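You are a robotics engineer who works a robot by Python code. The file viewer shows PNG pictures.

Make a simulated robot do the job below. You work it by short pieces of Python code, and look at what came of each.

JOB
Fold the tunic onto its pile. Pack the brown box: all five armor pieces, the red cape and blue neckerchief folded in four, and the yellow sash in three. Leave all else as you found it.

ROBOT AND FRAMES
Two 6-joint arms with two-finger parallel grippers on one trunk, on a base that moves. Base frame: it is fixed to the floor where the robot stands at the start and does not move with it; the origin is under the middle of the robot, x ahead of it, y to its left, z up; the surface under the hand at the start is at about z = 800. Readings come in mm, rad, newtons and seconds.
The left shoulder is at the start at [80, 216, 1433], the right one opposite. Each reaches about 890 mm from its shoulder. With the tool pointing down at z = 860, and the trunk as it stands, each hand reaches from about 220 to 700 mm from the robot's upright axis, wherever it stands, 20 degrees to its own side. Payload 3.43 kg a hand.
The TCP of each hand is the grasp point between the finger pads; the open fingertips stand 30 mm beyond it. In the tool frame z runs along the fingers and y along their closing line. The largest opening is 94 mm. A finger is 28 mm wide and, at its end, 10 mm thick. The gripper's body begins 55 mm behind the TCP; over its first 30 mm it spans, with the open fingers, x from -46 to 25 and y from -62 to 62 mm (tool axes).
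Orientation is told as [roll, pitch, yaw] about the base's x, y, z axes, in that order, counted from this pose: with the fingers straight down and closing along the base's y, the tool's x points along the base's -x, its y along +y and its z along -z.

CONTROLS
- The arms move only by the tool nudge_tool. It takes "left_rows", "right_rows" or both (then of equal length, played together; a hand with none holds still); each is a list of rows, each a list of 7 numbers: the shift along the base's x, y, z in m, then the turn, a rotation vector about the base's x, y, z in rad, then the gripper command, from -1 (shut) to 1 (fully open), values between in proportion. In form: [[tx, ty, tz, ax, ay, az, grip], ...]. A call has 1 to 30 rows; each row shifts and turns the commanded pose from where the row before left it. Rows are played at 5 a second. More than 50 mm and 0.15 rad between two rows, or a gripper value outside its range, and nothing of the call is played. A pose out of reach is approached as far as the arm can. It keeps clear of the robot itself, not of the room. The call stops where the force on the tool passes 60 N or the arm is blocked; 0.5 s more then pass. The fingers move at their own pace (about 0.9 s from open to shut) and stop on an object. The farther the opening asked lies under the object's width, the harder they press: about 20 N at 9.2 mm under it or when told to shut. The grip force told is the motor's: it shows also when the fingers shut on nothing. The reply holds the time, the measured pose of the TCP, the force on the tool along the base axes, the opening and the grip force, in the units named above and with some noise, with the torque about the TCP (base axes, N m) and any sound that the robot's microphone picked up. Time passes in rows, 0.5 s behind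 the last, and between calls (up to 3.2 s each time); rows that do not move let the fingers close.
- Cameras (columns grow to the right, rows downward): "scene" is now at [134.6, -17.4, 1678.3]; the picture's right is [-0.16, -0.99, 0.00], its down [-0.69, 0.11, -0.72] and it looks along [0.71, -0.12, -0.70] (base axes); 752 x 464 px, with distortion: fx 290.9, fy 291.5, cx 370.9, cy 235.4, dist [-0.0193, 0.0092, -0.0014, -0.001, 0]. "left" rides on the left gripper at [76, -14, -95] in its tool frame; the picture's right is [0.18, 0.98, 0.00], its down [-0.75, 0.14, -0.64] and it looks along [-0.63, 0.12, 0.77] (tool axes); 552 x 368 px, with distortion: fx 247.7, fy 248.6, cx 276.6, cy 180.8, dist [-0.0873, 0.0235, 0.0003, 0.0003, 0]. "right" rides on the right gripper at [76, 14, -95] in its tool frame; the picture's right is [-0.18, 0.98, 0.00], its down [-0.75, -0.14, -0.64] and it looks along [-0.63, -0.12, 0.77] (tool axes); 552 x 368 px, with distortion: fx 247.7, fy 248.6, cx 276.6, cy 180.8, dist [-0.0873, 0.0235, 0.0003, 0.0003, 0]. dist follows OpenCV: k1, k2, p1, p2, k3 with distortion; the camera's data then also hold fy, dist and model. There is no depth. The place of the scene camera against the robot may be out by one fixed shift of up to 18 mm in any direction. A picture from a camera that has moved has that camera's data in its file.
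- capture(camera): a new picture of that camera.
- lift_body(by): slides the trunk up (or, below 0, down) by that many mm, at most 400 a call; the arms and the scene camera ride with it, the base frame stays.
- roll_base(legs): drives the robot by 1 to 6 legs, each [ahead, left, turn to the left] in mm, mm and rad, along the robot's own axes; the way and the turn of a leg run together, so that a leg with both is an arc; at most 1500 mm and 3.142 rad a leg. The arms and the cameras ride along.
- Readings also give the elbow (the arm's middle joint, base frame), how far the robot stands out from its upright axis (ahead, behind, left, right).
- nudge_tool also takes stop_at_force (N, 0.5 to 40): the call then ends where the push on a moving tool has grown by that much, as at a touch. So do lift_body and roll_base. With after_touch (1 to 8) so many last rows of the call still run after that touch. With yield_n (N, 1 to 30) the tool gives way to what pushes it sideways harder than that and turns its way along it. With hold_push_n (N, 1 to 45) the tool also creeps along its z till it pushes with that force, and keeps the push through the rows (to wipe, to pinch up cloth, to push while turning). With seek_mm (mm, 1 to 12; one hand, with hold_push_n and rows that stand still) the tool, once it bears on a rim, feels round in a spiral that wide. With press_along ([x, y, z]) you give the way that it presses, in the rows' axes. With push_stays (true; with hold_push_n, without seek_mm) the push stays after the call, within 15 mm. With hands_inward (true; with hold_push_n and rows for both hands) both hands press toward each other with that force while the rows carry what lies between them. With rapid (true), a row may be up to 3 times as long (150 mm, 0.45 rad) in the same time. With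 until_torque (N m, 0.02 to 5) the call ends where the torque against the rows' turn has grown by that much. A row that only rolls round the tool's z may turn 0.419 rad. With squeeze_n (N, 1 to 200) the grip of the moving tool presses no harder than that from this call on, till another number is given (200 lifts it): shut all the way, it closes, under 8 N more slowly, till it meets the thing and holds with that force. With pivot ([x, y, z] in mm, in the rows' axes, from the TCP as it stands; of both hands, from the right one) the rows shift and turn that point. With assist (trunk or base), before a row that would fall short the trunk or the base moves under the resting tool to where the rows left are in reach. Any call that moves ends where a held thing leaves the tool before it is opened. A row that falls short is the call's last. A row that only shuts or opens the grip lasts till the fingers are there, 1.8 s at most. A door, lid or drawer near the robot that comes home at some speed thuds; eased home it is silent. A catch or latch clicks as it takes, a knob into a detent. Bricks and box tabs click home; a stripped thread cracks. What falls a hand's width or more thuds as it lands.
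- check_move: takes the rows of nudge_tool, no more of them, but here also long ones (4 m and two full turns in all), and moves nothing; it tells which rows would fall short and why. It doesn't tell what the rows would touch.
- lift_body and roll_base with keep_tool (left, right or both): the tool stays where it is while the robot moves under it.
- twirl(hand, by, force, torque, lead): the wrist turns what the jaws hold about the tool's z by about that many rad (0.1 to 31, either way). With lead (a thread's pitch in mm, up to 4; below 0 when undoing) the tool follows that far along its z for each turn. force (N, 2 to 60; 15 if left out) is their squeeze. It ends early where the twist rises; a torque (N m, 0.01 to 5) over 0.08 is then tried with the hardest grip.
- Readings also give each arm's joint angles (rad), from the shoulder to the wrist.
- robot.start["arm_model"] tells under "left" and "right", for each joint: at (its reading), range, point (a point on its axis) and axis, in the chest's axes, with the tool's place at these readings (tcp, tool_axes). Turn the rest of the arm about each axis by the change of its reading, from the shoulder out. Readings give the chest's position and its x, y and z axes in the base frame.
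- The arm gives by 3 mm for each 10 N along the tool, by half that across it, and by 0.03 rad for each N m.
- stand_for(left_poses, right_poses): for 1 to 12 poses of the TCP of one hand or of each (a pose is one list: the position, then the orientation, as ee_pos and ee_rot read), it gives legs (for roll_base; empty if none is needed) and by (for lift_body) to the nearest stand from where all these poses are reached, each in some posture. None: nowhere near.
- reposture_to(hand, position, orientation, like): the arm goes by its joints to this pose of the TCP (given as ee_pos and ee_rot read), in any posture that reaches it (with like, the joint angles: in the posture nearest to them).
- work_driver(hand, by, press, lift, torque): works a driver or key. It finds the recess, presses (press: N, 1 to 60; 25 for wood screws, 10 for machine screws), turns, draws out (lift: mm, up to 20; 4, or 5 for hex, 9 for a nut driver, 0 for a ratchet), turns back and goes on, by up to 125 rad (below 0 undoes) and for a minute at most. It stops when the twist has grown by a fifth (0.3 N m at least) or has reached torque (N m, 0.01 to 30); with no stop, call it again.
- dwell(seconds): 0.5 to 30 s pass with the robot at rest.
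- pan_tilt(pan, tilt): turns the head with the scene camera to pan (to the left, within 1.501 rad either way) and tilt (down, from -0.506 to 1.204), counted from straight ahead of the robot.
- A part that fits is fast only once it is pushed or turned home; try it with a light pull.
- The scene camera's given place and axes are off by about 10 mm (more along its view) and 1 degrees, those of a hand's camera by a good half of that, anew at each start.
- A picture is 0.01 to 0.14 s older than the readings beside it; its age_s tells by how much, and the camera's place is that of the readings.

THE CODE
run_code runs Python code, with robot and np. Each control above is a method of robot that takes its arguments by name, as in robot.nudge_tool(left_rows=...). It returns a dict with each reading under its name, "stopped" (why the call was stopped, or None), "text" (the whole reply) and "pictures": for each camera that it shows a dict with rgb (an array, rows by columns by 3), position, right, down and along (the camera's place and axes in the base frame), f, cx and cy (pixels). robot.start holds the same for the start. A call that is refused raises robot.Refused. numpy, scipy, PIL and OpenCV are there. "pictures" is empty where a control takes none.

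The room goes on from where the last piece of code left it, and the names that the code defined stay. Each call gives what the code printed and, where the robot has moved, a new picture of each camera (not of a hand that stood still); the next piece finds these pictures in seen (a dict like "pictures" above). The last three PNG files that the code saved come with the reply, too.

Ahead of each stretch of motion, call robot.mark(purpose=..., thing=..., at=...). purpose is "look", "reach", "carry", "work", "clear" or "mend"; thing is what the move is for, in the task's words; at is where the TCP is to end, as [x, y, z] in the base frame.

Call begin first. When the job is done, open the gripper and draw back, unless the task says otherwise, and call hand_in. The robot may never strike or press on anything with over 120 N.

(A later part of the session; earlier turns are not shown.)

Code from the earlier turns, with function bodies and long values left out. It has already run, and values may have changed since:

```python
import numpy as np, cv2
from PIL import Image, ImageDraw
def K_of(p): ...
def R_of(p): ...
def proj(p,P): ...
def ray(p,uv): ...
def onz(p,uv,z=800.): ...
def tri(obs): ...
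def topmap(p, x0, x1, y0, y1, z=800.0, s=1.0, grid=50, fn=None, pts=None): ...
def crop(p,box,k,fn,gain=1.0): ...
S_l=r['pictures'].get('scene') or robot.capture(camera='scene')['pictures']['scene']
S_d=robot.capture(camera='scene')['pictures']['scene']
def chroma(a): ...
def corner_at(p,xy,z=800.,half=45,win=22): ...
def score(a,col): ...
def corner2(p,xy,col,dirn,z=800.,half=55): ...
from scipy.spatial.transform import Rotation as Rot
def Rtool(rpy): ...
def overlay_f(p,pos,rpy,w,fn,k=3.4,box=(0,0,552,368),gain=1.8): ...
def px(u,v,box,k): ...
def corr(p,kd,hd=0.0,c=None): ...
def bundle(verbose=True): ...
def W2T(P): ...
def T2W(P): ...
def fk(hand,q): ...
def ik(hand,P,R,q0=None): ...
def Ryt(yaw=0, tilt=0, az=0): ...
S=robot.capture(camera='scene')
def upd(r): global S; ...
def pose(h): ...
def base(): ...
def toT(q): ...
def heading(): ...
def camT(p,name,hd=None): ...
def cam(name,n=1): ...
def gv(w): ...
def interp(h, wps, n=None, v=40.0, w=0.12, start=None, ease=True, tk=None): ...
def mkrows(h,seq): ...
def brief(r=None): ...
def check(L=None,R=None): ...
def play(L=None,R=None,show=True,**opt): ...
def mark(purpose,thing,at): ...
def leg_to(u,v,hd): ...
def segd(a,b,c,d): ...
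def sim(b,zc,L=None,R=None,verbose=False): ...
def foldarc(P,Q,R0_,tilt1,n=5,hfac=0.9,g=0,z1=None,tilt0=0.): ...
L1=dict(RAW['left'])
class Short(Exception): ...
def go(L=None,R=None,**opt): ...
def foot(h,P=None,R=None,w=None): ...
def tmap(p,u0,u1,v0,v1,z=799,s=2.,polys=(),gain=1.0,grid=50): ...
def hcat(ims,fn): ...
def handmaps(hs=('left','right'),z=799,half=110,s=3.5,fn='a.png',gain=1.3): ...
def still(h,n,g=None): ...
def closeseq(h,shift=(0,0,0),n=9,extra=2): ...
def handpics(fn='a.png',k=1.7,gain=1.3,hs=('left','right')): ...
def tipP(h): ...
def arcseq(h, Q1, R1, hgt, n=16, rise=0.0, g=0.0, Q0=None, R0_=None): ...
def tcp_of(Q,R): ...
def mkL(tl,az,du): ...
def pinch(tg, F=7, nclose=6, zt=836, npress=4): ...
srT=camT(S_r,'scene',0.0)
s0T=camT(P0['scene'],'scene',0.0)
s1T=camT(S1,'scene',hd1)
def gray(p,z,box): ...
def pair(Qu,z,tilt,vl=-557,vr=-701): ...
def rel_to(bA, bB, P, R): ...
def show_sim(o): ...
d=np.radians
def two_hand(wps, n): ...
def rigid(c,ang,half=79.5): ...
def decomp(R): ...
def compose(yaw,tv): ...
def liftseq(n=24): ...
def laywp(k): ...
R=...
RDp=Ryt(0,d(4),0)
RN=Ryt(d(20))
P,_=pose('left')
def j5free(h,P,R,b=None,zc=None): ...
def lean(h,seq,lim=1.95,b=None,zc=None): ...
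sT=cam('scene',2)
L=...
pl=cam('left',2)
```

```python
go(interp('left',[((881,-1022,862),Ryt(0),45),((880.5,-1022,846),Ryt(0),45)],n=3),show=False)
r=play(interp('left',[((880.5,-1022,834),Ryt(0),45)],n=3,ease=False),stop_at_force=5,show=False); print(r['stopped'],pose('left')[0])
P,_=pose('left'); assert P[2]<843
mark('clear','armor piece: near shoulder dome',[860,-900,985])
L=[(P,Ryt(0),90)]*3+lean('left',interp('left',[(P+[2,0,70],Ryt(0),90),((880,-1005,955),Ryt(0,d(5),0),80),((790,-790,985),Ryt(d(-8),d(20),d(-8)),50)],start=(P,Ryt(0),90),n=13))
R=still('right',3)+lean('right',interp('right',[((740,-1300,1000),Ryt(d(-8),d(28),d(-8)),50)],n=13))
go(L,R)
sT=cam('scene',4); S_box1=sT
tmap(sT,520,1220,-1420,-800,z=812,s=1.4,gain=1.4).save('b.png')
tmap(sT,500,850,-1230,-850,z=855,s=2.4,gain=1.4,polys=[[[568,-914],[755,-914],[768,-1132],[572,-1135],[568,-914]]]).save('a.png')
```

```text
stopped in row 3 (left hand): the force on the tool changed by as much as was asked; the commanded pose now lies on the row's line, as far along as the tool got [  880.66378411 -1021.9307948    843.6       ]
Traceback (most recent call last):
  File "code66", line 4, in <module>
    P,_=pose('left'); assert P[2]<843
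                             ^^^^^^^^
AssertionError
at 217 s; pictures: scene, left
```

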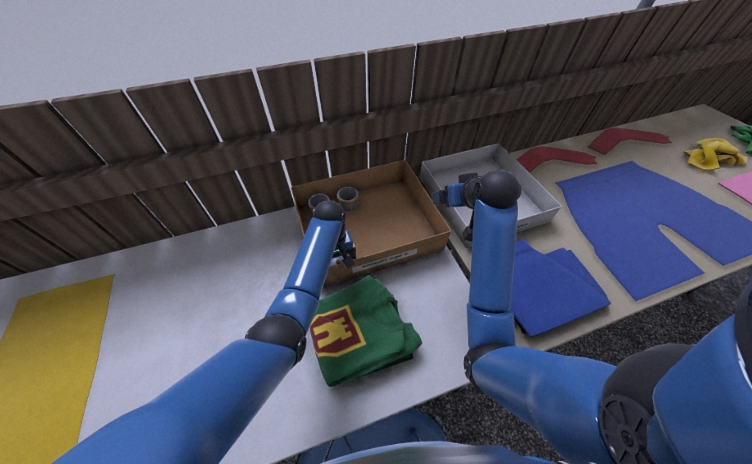

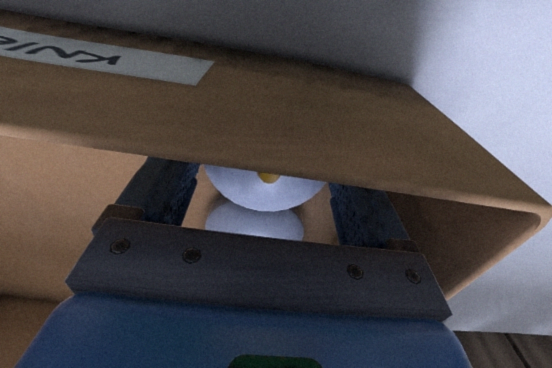

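```python
brief()
pl=cam('left',3); hcat([tmap(pl,860,1020,-1100,-940,z=z,s=4.5,gain=2.2,grid=25) for z in (815,822)],'a.png')
```

```text
t=217.3 stopped=stopped in row 3 (left hand): the force on the tool changed by as much as was asked; the commanded pose now lies on the row's line, as far along as the tool got base=[295.381, -951.4, -0.139] chest z=1362.4
 left: P=[880.7, -1021.9, 843.6] z=[0.0, -0.0, -1.0] y=[-0.0, 1.0, -0.0] F=[0.8, 0.9, -0.4] w=78.9 gf=14.0 q=[-0.386, 0.586, 0.0, 1.0, 0.002, -1.581, 0.525]
 right: P=[827.6, -1336.7, 1058.5] z=[0.65, -0.15, -0.74] y=[0.22, 0.97, 0.0] F=[-1.5, -0.8, -0.6] w=83.0 gf=0.0 q=[0.225, 0.23, 0.0, 2.105, 0.093, -1.607, -0.099]
 left joints allow a turn about the tool's z of: [3.491, -2.443] | stopped in row 3 (left hand): the force on the tool changed by as much as was asked; the commanded pose now lies on the row's line, as far along as the tool got
at 217 s; pictures: a.png
```

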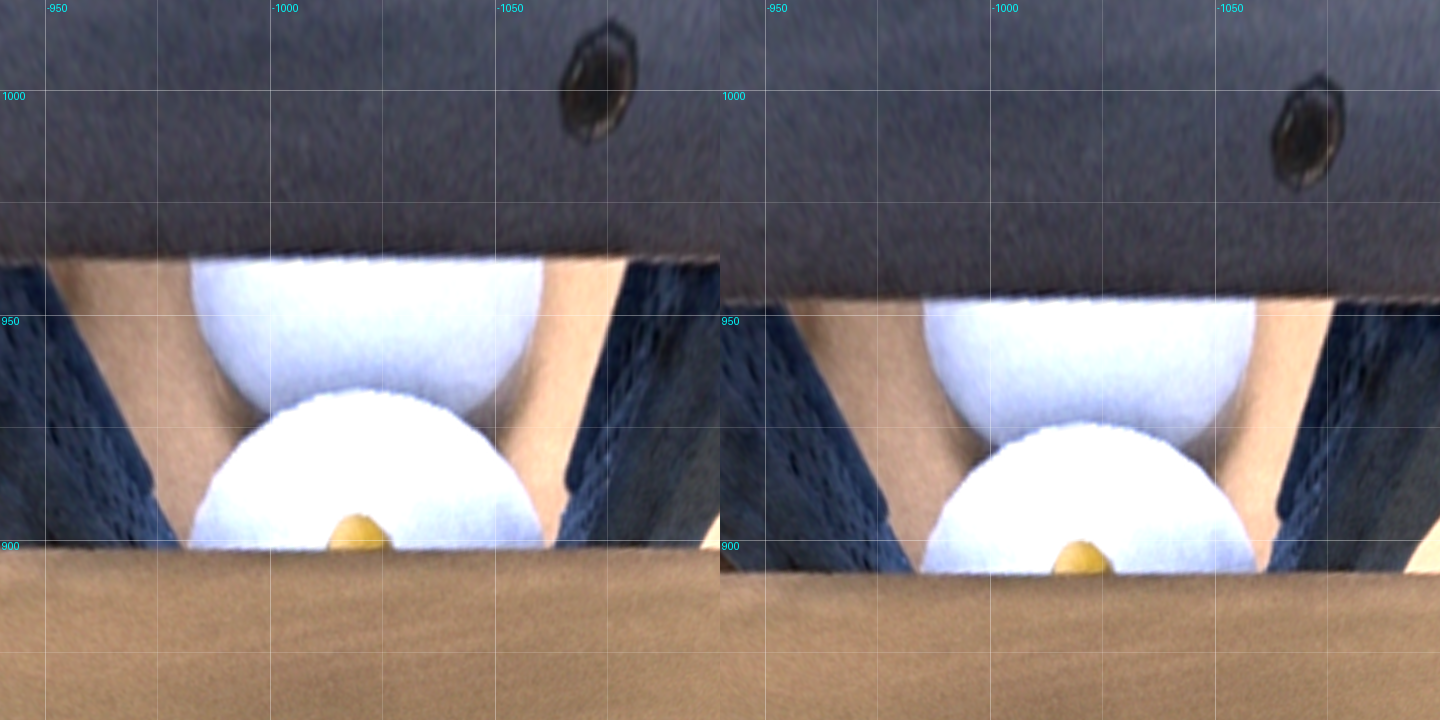

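```python
r=play([(np.array(p),Ryt(0),45) for p in [(877.5,-1022,843.5),(876,-1022,841),(876,-1022,838),(876,-1022,836)]],stop_at_force=5,show=False); print(r['stopped'],pose('left')[0])
P,_=pose('left')
mark('clear','armor piece: near shoulder dome',[790,-790,985])
L=[(P,Ryt(0),90)]*3+lean('left',interp('left',[(P+[2,0,70],Ryt(0),90),((880,-1005,955),Ryt(0,d(5),0),80),((790,-790,985),Ryt(d(-8),d(20),d(-8)),50)],start=(P,Ryt(0),90),n=13))
R=still('right',3)+lean('right',interp('right',[((740,-1300,1000),Ryt(d(-8),d(28),d(-8)),50)],n=13))
go(L,R)
sT=cam('scene',4); S_box1=sT
tmap(sT,520,1220,-1420,-800,z=812,s=1.4,gain=1.4).save('b.png')
tmap(sT,500,850,-1230,-850,z=855,s=2.4,gain=1.4,polys=[[[568,-914],[755,-914],[768,-1132],[572,-1135],[568,-914]]]).save('a.png')
```

```text
stopped in row 4 (left hand): the force on the tool changed by as much as was asked; the commanded pose now lies on the row's line, as far along as the tool got [  876.14189968 -1021.70153256   837.4       ]
t=223.0 stopped=None base=[295.281, -951.406, -0.139] chest z=1362.5
 left: P=[789.3, -790.0, 985.5] z=[0.34, -0.05, -0.94] y=[0.14, 0.99, -0.0] F=[0.3, -0.2, -0.2] w=54.4 gf=0.0 q=[0.031, 0.038, 0.0, 2.234, 0.014, -1.922, -0.031]
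 right: P=[739.9, -1300.0, 1000.2] z=[0.47, -0.07, -0.88] y=[0.14, 0.99, -0.0] F=[1.3, 0.3, 0.0] w=50.7 gf=0.1 q=[0.222, 0.051, 0.0, 2.229, 0.103, -1.798, -0.169]
 left joints allow a turn about the tool's z of: [2.967, -2.967] | right joints allow a turn about the tool's z of: [3.142, -2.793]
at 223 s; pictures: scene, right, left, b.png, a.png
```

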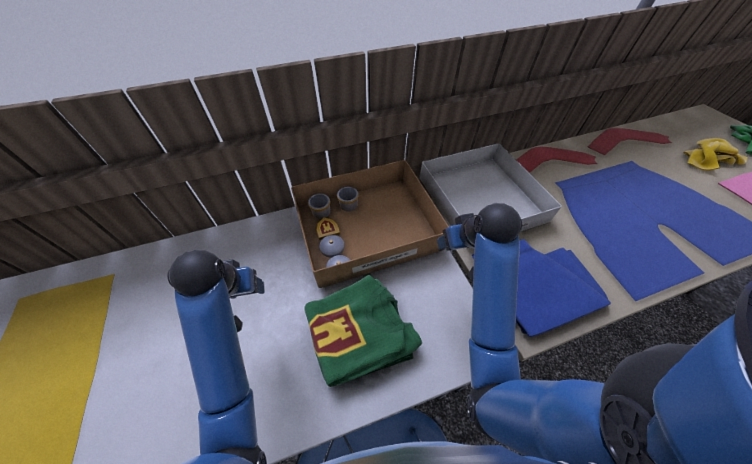

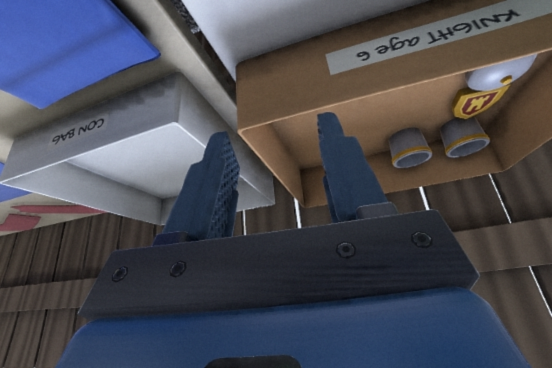

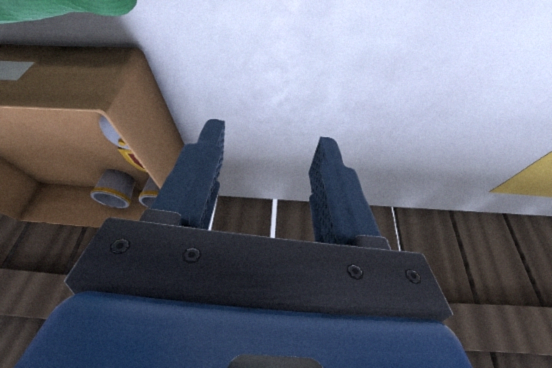

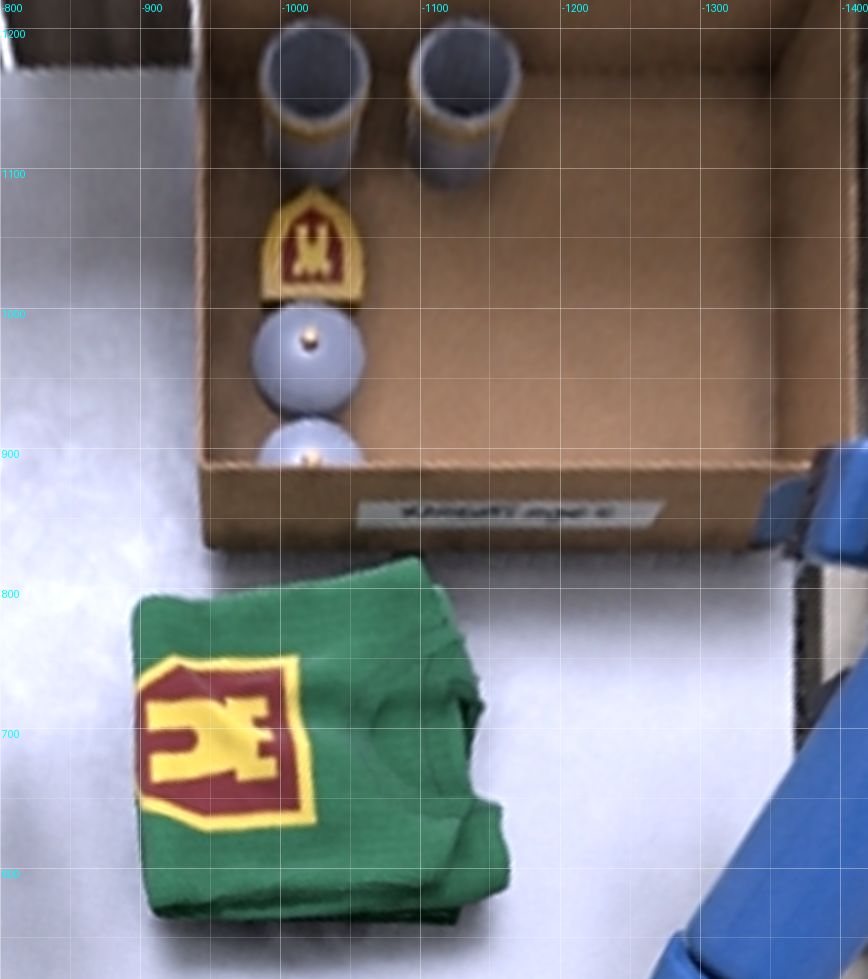

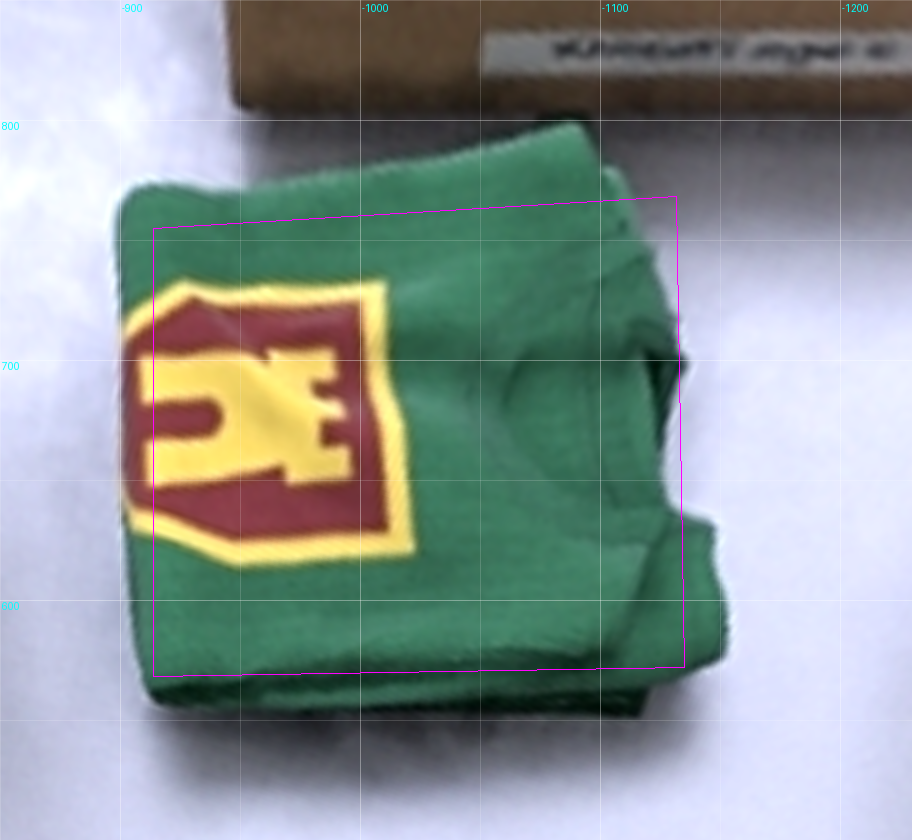

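```python
mark('reach','red cape',[850,60,900])
r=upd(robot.roll_base(legs=[leg_to(285,-150,0)])); brief(r)
r=upd(robot.pan_tilt(pan=0.0,tilt=0.95))
sT=cam('scene',6); pl=cam('left',4)
hcat([tmap(sT,780,1150,-110,250,z=825,s=2.6,gain=1.7),tmap(pl,780,1150,-110,250,z=825,s=2.6,gain=1.7)],'a.png')
c=proj(sT,[[960,65,820]])[0]; crop(sT,(int(c[0])-65,int(c[1])-50,int(c[0])+65,int(c[1])+50),11,'b.png',1.8)
```

```text
t=227.7 stopped=None base=[279.248, -165.854, 0.005] chest z=1362.5
 left: P=[748.6, 64.2, 985.0] z=[0.34, -0.0, -0.94] y=[0.01, 1.0, -0.0] F=[0.2, 0.6, -1.0] w=50.3 gf=0.1 q=[0.031, 0.037, 0.0, 2.232, 0.014, -1.922, -0.03]
 right: P=[771.0, -447.2, 1000.8] z=[0.47, -0.0, -0.88] y=[0.0, 1.0, -0.0] F=[0.6, 0.3, -1.7] w=50.7 gf=0.2 q=[0.222, 0.051, 0.0, 2.231, 0.103, -1.799, -0.169]
at 229 s; pictures: scene, right, left, a.png, b.png
```

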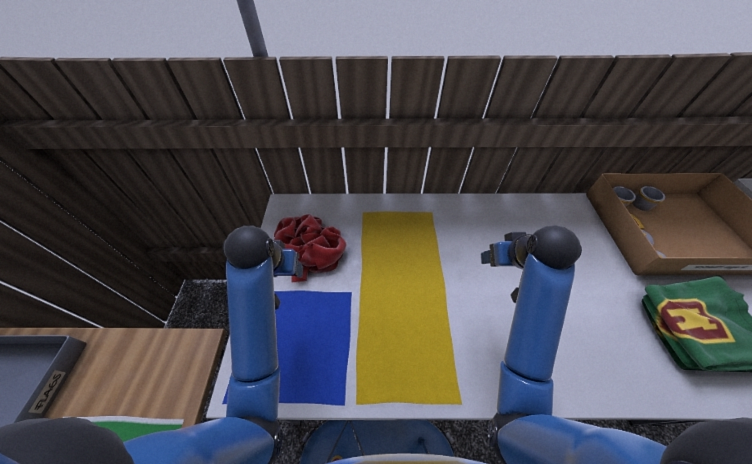

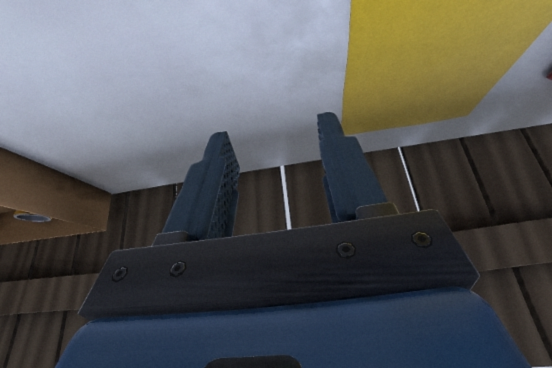

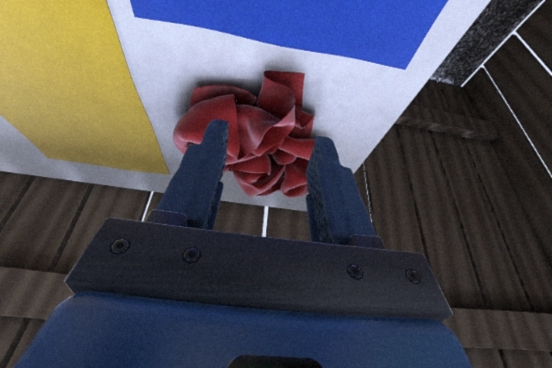

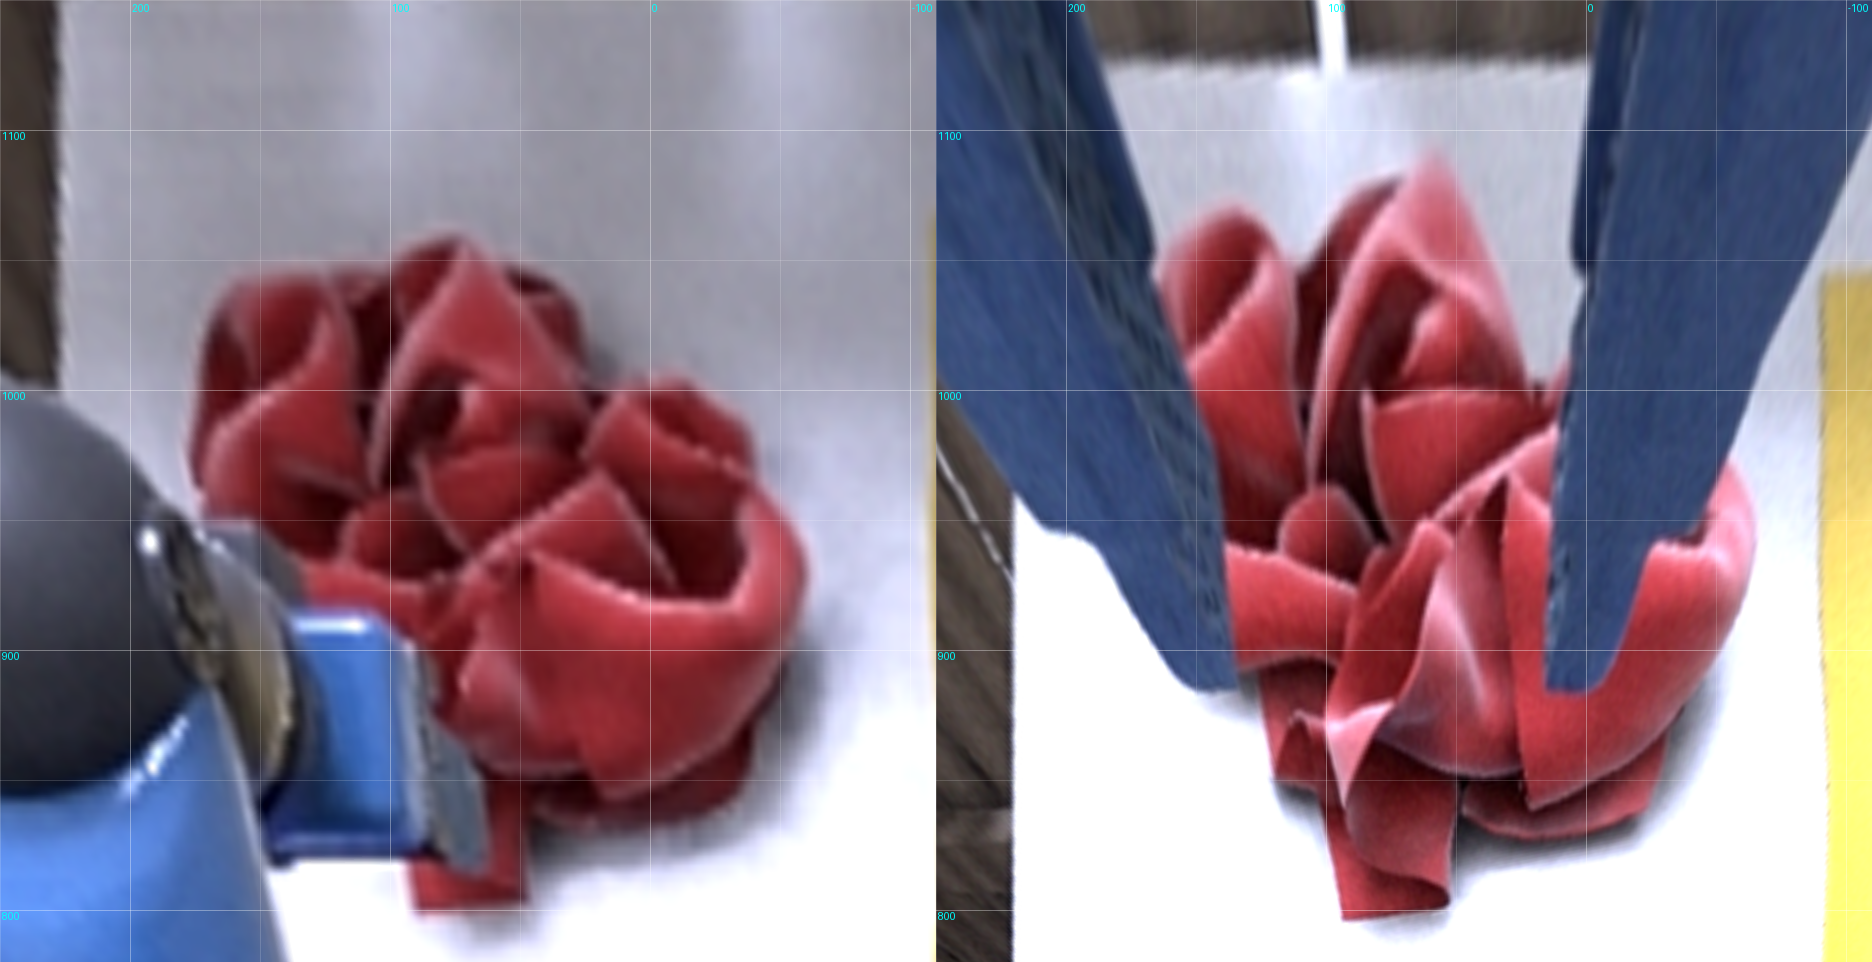

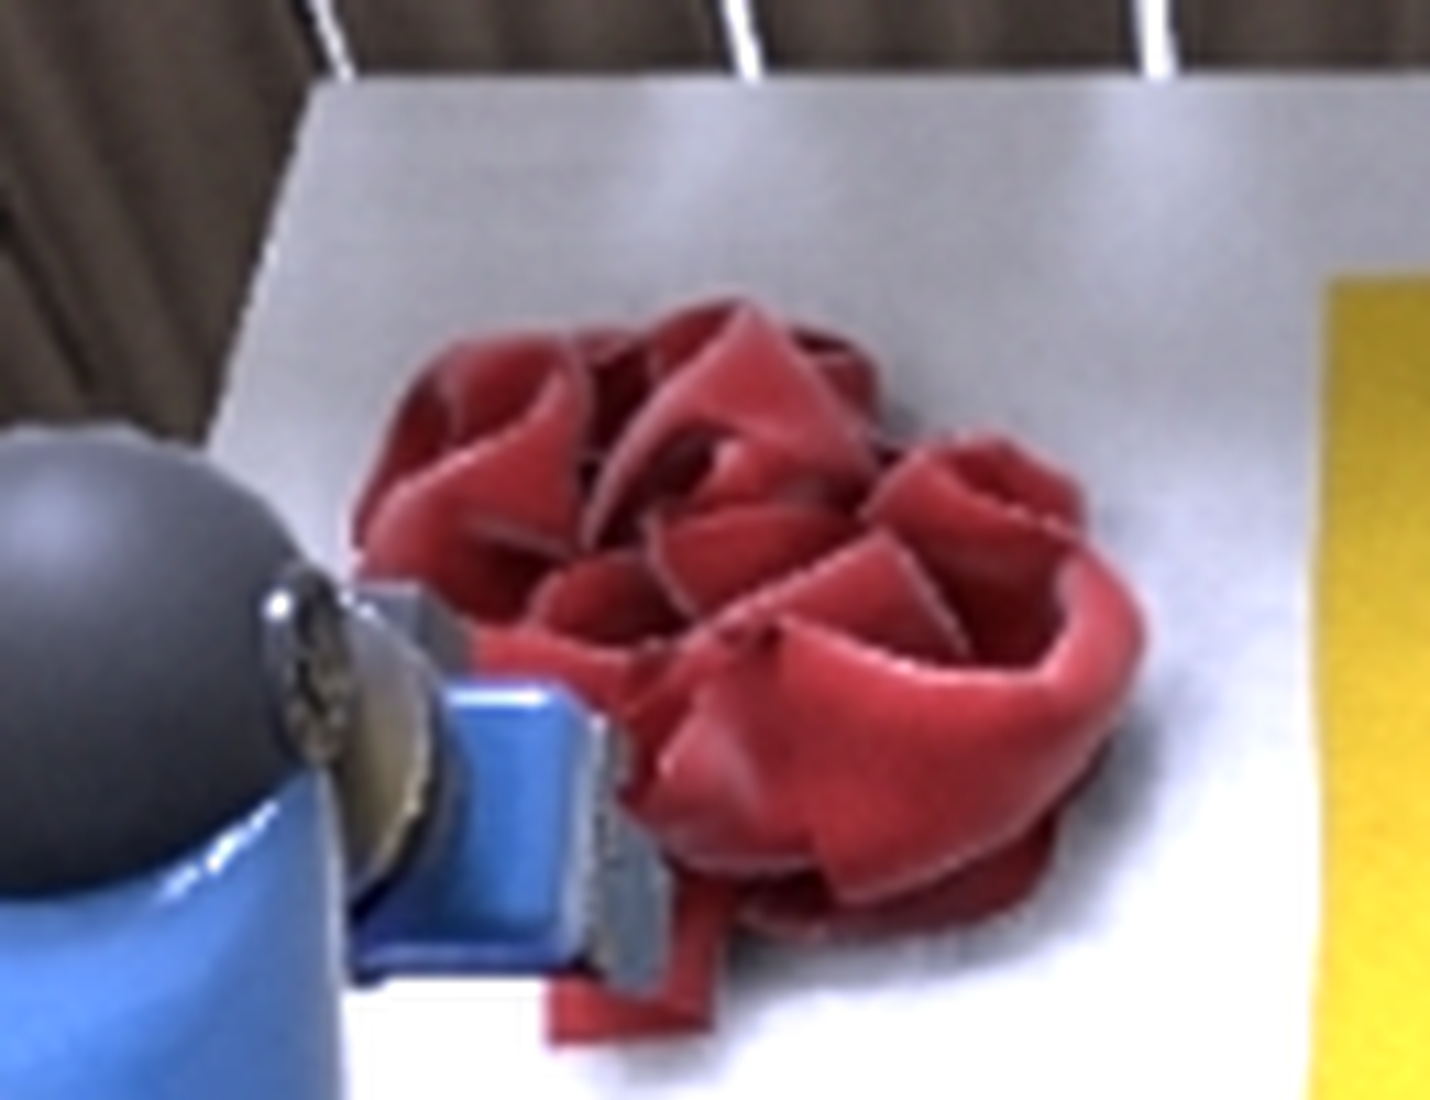

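```python
pl=cam('left',8)
def rot180(p,box,k,fn,gain):
    a=np.clip(p['rgb'].astype(float)*gain,0,255).astype(np.uint8); im=Image.fromarray(a).crop(box).rotate(180); im.resize((int(im.width*k),int(im.height*k)),Image.BICUBIC).save(fn)
rot180(pl,(165,60,335,205),8,'a.png',1.5)
ims=[]
for p in (camT(S_l,'scene',0.),srT,s0T,s1T):
    c=proj(p,[[950,65,820]])[0]; a=np.clip(p['rgb']*1.8,0,255).astype(np.uint8)
    ims.append(Image.fromarray(a).crop((int(c[0])-60,int(c[1])-45,int(c[0])+60,int(c[1])+45)).resize((900,675),Image.BICUBIC))
Image.fromarray(np.vstack([np.hstack(ims[:2]),np.hstack(ims[2:])])).save('b.png')
crop(L1,(425,130,552,265),7,'c.png',1.5)
```

```text
at 229 s; pictures: a.png, b.png, c.png
```

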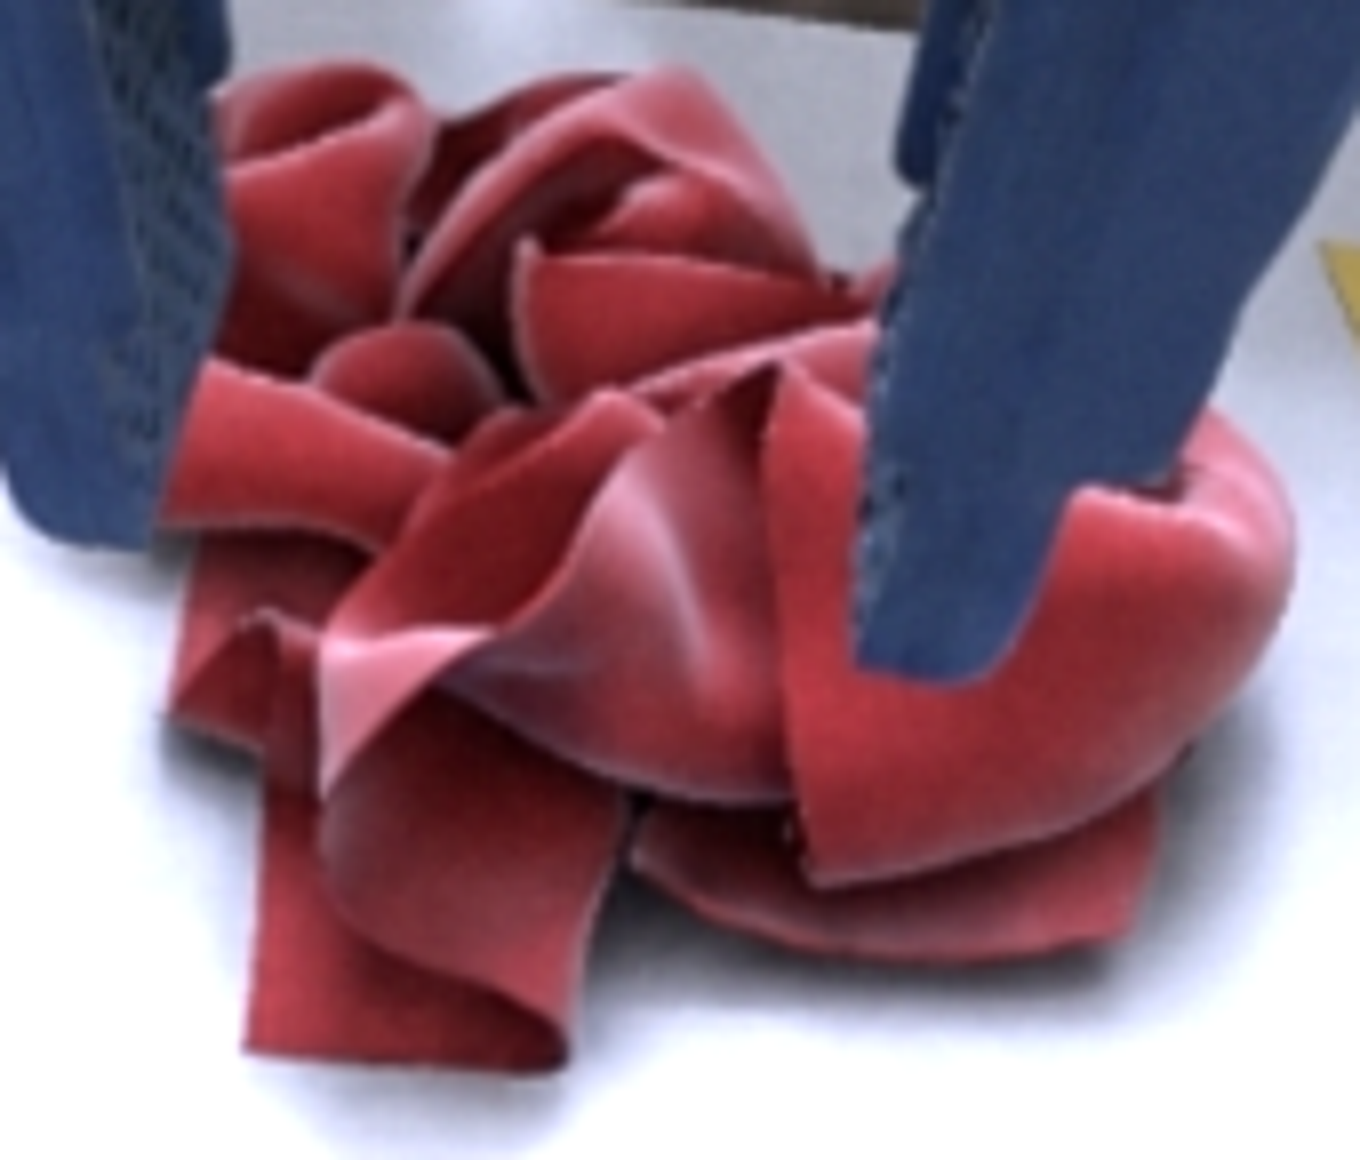

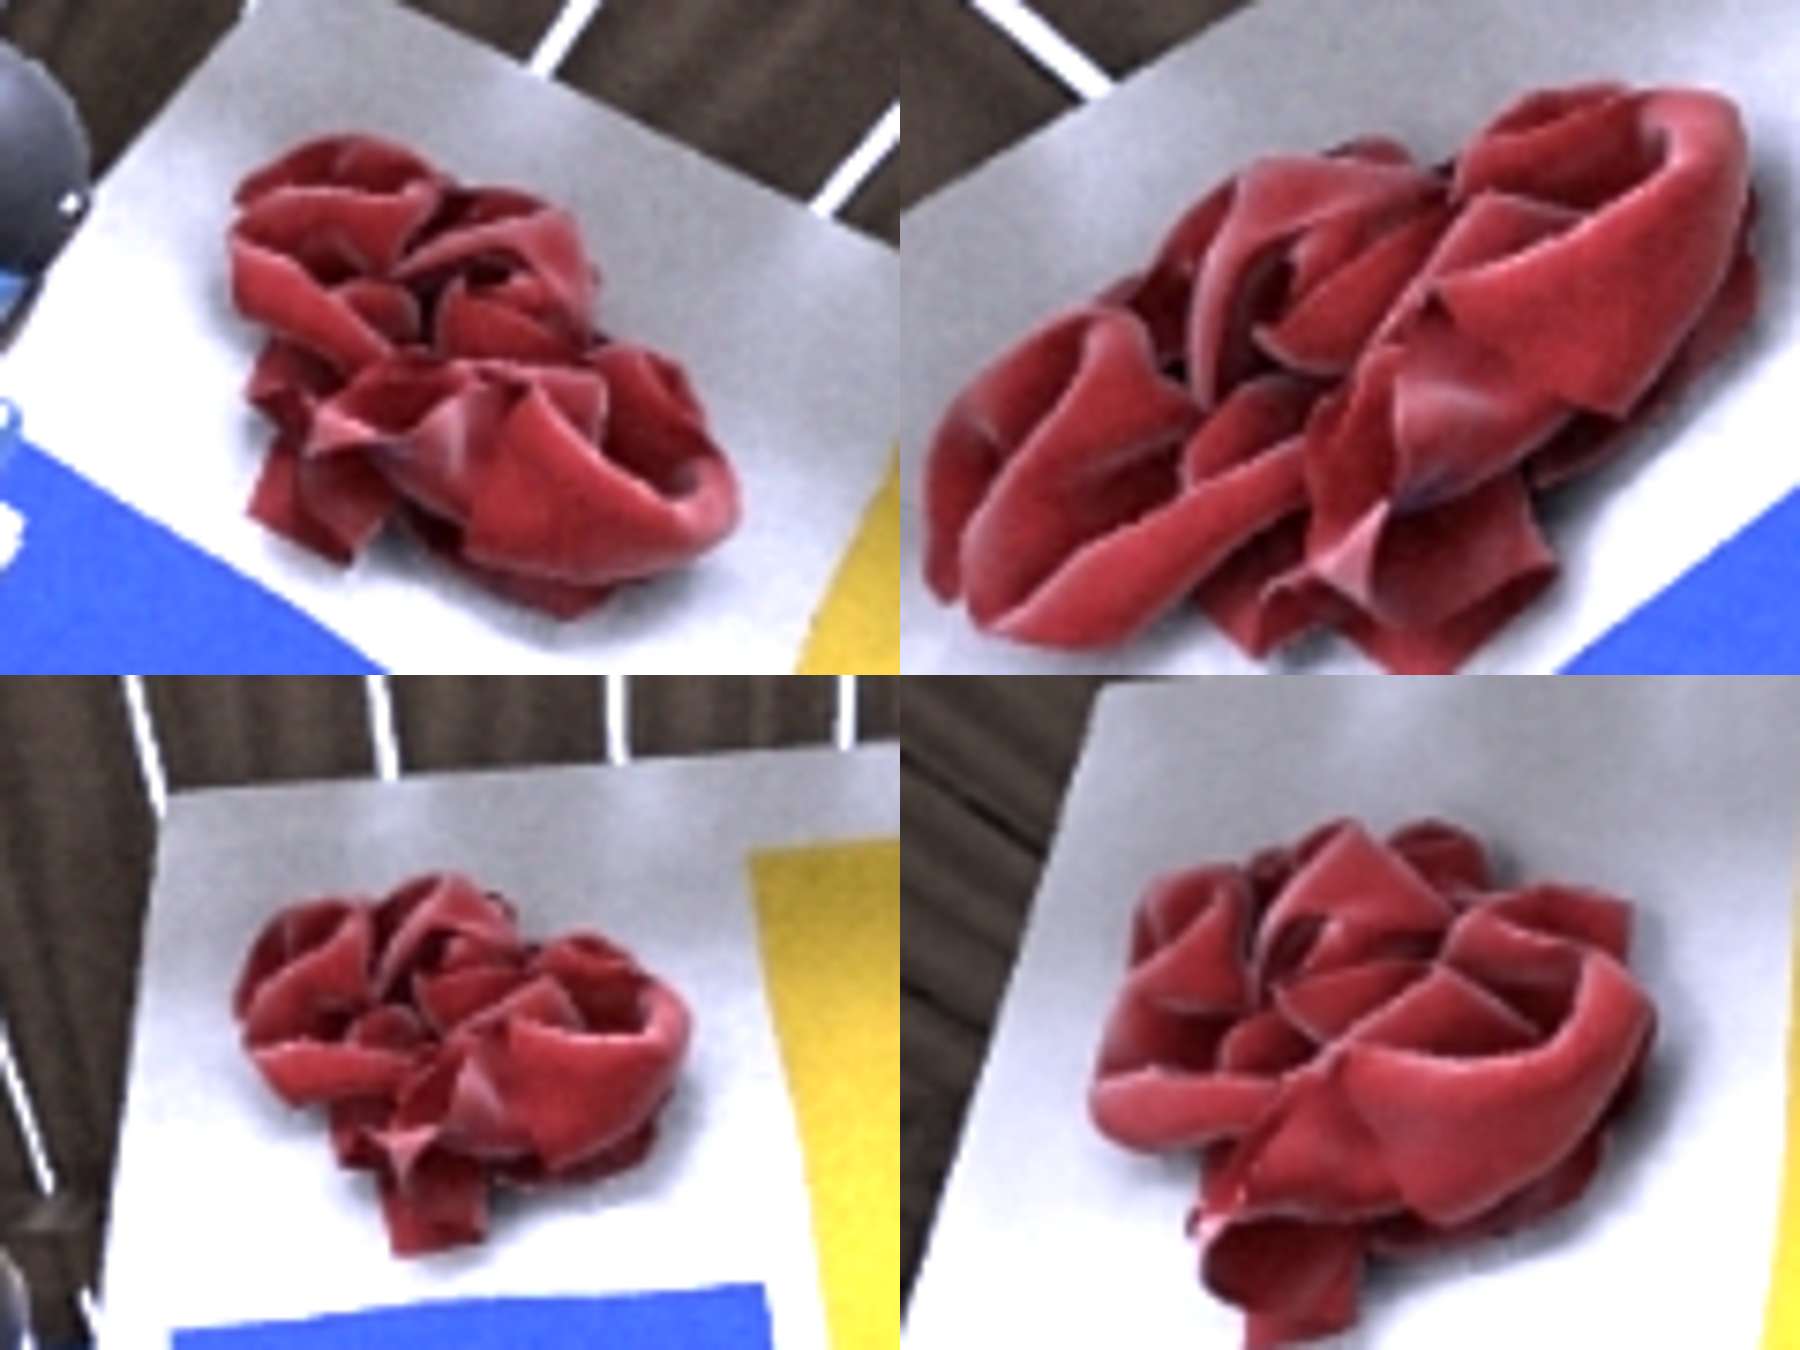

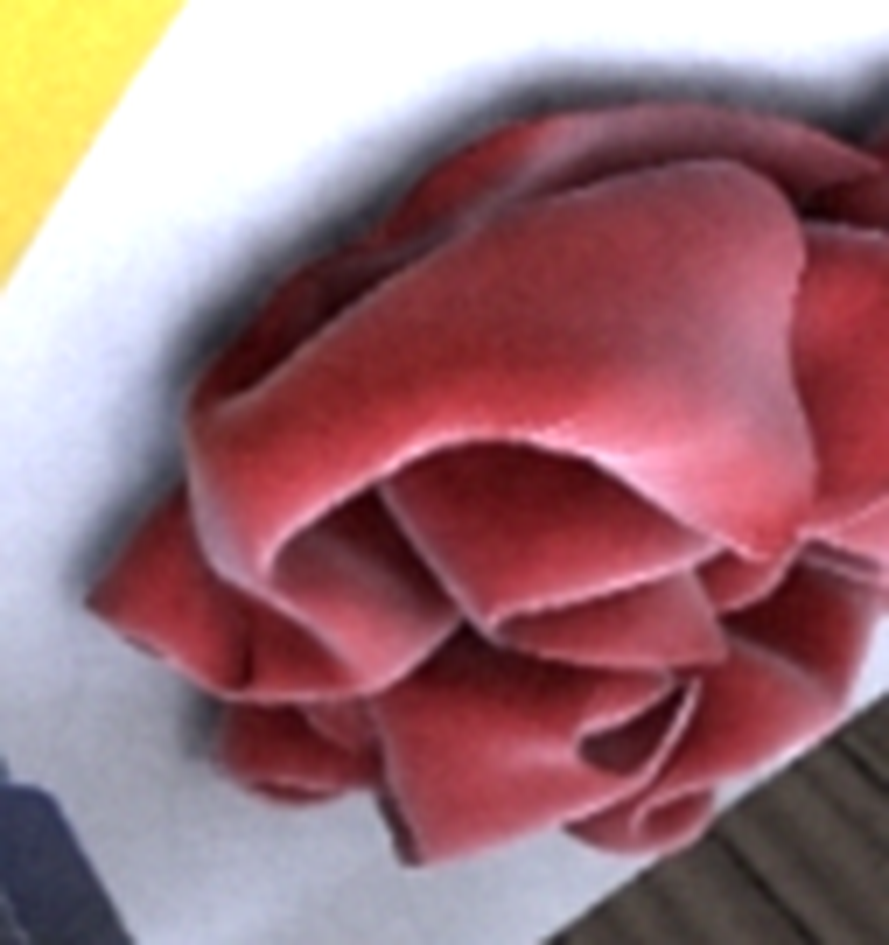

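```python
def lp(u,v): return (335-u/8-.5,205-v/8-.5)
slT=camT(S_l,'scene',0.); sdT=camT(S_d,'scene',0.)
def sp(p,u,v):
    c=proj(p,[[950,65,820]])[0]; return (int(c[0])-60+u/7.5-.5,int(c[1])-45+v/7.5-.5)
c=proj(sT,[[960,65,820]])[0]
def cp(u,v): return (int(c[0])-65+u/11-.5,int(c[1])-50+v/11-.5)
for nm,obs in (('corner',[(pl,lp(243,1050)),(sT,cp(548,1047)),(slT,sp(slT,247,512)),(s0T,sp(s0T,393,1257-675))]),
               ('bend',[(pl,lp(568,1065)),(sT,cp(715,1030)),(slT,sp(slT,352,565)),(s0T,sp(s0T,485,1243-675))]),
               ('upper tip',[(pl,lp(325,795)),(slT,sp(slT,308,452)),(s0T,sp(s0T,405,1180-675))]),
               ('c2',[(pl,lp(812,885)),(sT,cp(835,900)),(slT,sp(slT,465,550)),(s0T,sp(s0T,550,1170-675))])):
    X,res=tri(obs); print(nm,np.round(X,1),res)
```

```text
corner [813.4  98.7 798.2] [array([ 0.4, -0.7]), array([-0.1, -0.2]), array([-0.1,  0.1]), array([ 0.1, -0.2])]
bend [816.5  52.6 802. ] [array([ 0.6, -1.9]), array([-0.1, -0.1]), array([-0.2,  0.1]), array([ 0.2, -0.6])]
upper tip [836.9  91.6 828.3] [array([-0.5, -0.3]), array([0.2, 0.2]), array([-0.4, -0.1])]
c2 [847.8  19.9 814.9] [array([-0.2,  0.1]), array([0.4, 0.4]), array([-0.1, -0. ]), array([-0.3, -0.3])]
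at 229 s; pictures: none, as the robot has not moved
```

```python
mark('reach','red cape',[815,83,831])
go(interp('left',[((805,82,900),Ryt(0,d(6),0),26),((812,83,862),Ryt(0),22)],n=8),squeeze_n=200)
handmaps(hs=('left',),z=801,half=70,s=6)
```

```text
t=230.8 stopped=None base=[279.172, -166.259, 0.005] chest z=1362.5
 left: P=[812.5, 83.2, 861.7] z=[0.0, -0.0, -1.0] y=[-0.0, 1.0, -0.0] F=[1.2, -0.8, 0.5] w=22.4 gf=0.0 q=[0.066, 0.278, 0.0, 1.545, 0.003, -1.819, -0.065]
 right: P=[771.3, -448.7, 1001.2] z=[0.47, -0.0, -0.88] y=[0.0, 1.0, -0.0] F=[0.7, 0.0, -0.5] w=50.7 gf=0.0 q=[0.222, 0.052, 0.0, 2.232, 0.103, -1.801, -0.169]
 left joints allow a turn about the tool's z of: [2.793, -2.967]
at 231 s; pictures: scene, left, a.png
```

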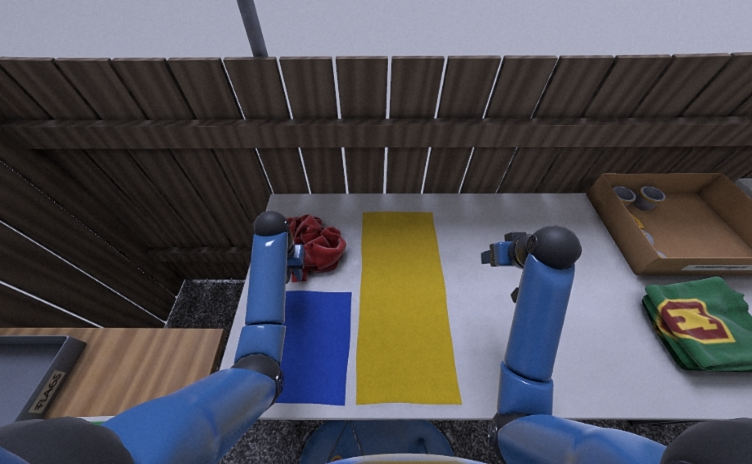

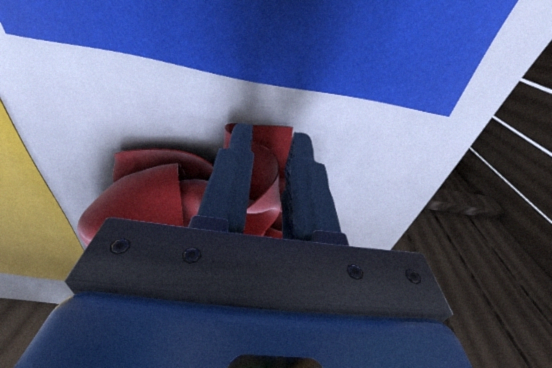

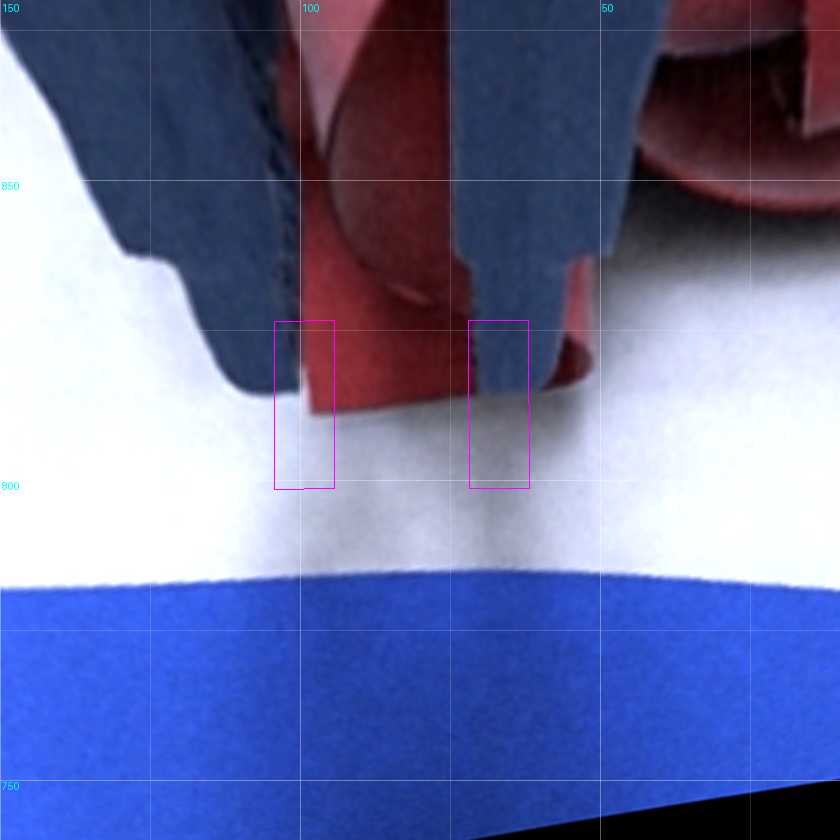

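```python
go(interp('left',[((805,82,842),Ryt(0),22),((807,82,835.5),Ryt(0),22),((816,82,834.5),Ryt(0),22)],n=6),show=False)
play(still('left',4),hold_push_n=7,show=False); print(pose('left')[0],S['left_contact_force'])
mark('work','red cape',[816,86,831])
r=play(closeseq('left',(0,4,0),n=5,extra=3),hold_push_n=7)
handpics(hs=('left',),k=2.5)
```

```text
[815.91672821  82.574225   832.3       ] [-1.0, -0.8, 6.8]
t=237.3 stopped=None base=[279.178, -166.359, 0.005] chest z=1362.5
 left: P=[815.9, 86.5, 832.2] z=[0.0, -0.0, -1.0] y=[0.0, 1.0, -0.0] F=[0.4, -2.8, 6.5] w=6.5 gf=19.6 q=[0.075, 0.281, 0.0, 1.445, 0.003, -1.721, -0.08]
 right: P=[770.5, -449.1, 1001.4] z=[0.47, -0.0, -0.88] y=[0.0, 1.0, -0.0] F=[-0.5, -1.7, 0.7] w=50.7 gf=0.1 q=[0.222, 0.052, 0.0, 2.232, 0.103, -1.801, -0.169]
 left joints allow a turn about the tool's z of: [2.793, -2.967]
at 237 s; pictures: scene, left, a.png
```

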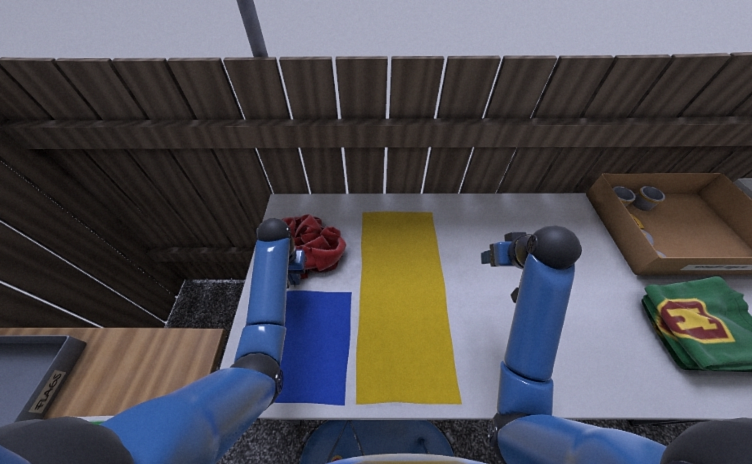

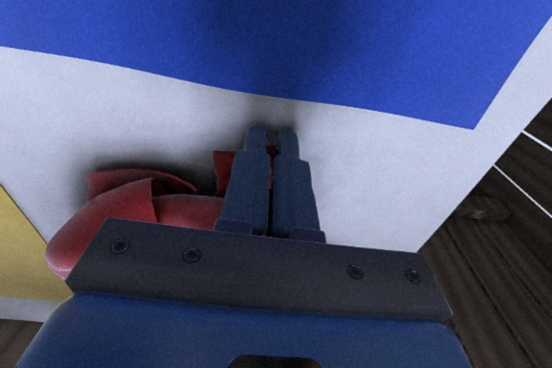

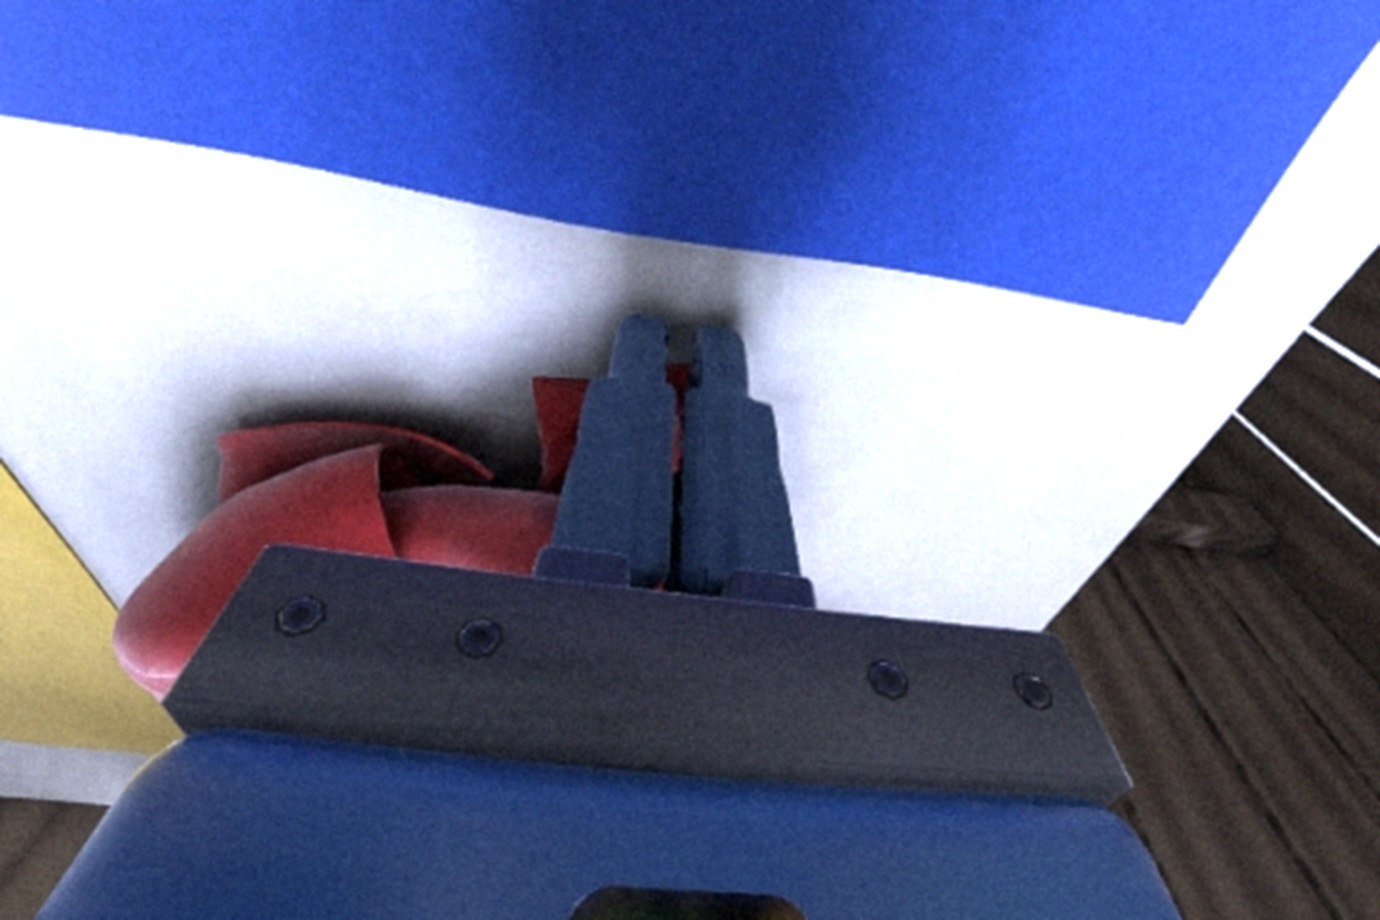

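```python
mark('carry','red cape',[900,70,1100])
go(lean('left',interp('left',[((830,84,900),Ryt(0,d(5),0),0),((895,72,1100),Ryt(0,d(35),0),0)],n=11)))
handpics(hs=('left',),k=2.2)
sT=cam('scene',3); crop(sT,(200,100,400,300),5,'b.png',1.6)
```

```text
t=240.3 stopped=None base=[279.172, -166.259, 0.005] chest z=1362.5
 left: P=[894.8, 72.6, 1096.1] z=[0.57, 0.01, -0.82] y=[-0.01, 1.0, 0.01] F=[1.9, 1.3, -1.1] w=6.5 gf=19.3 q=[0.042, 0.424, 0.0, 2.011, 0.016, -1.833, -0.028]
 right: P=[771.2, -448.8, 1001.2] z=[0.47, -0.0, -0.88] y=[0.0, 1.0, -0.0] F=[-0.7, -1.5, 0.4] w=50.7 gf=0.0 q=[0.222, 0.052, 0.0, 2.232, 0.103, -1.801, -0.169]
 left joints allow a turn about the tool's z of: [2.967, -2.967]
at 241 s; pictures: scene, left, a.png, b.png
```

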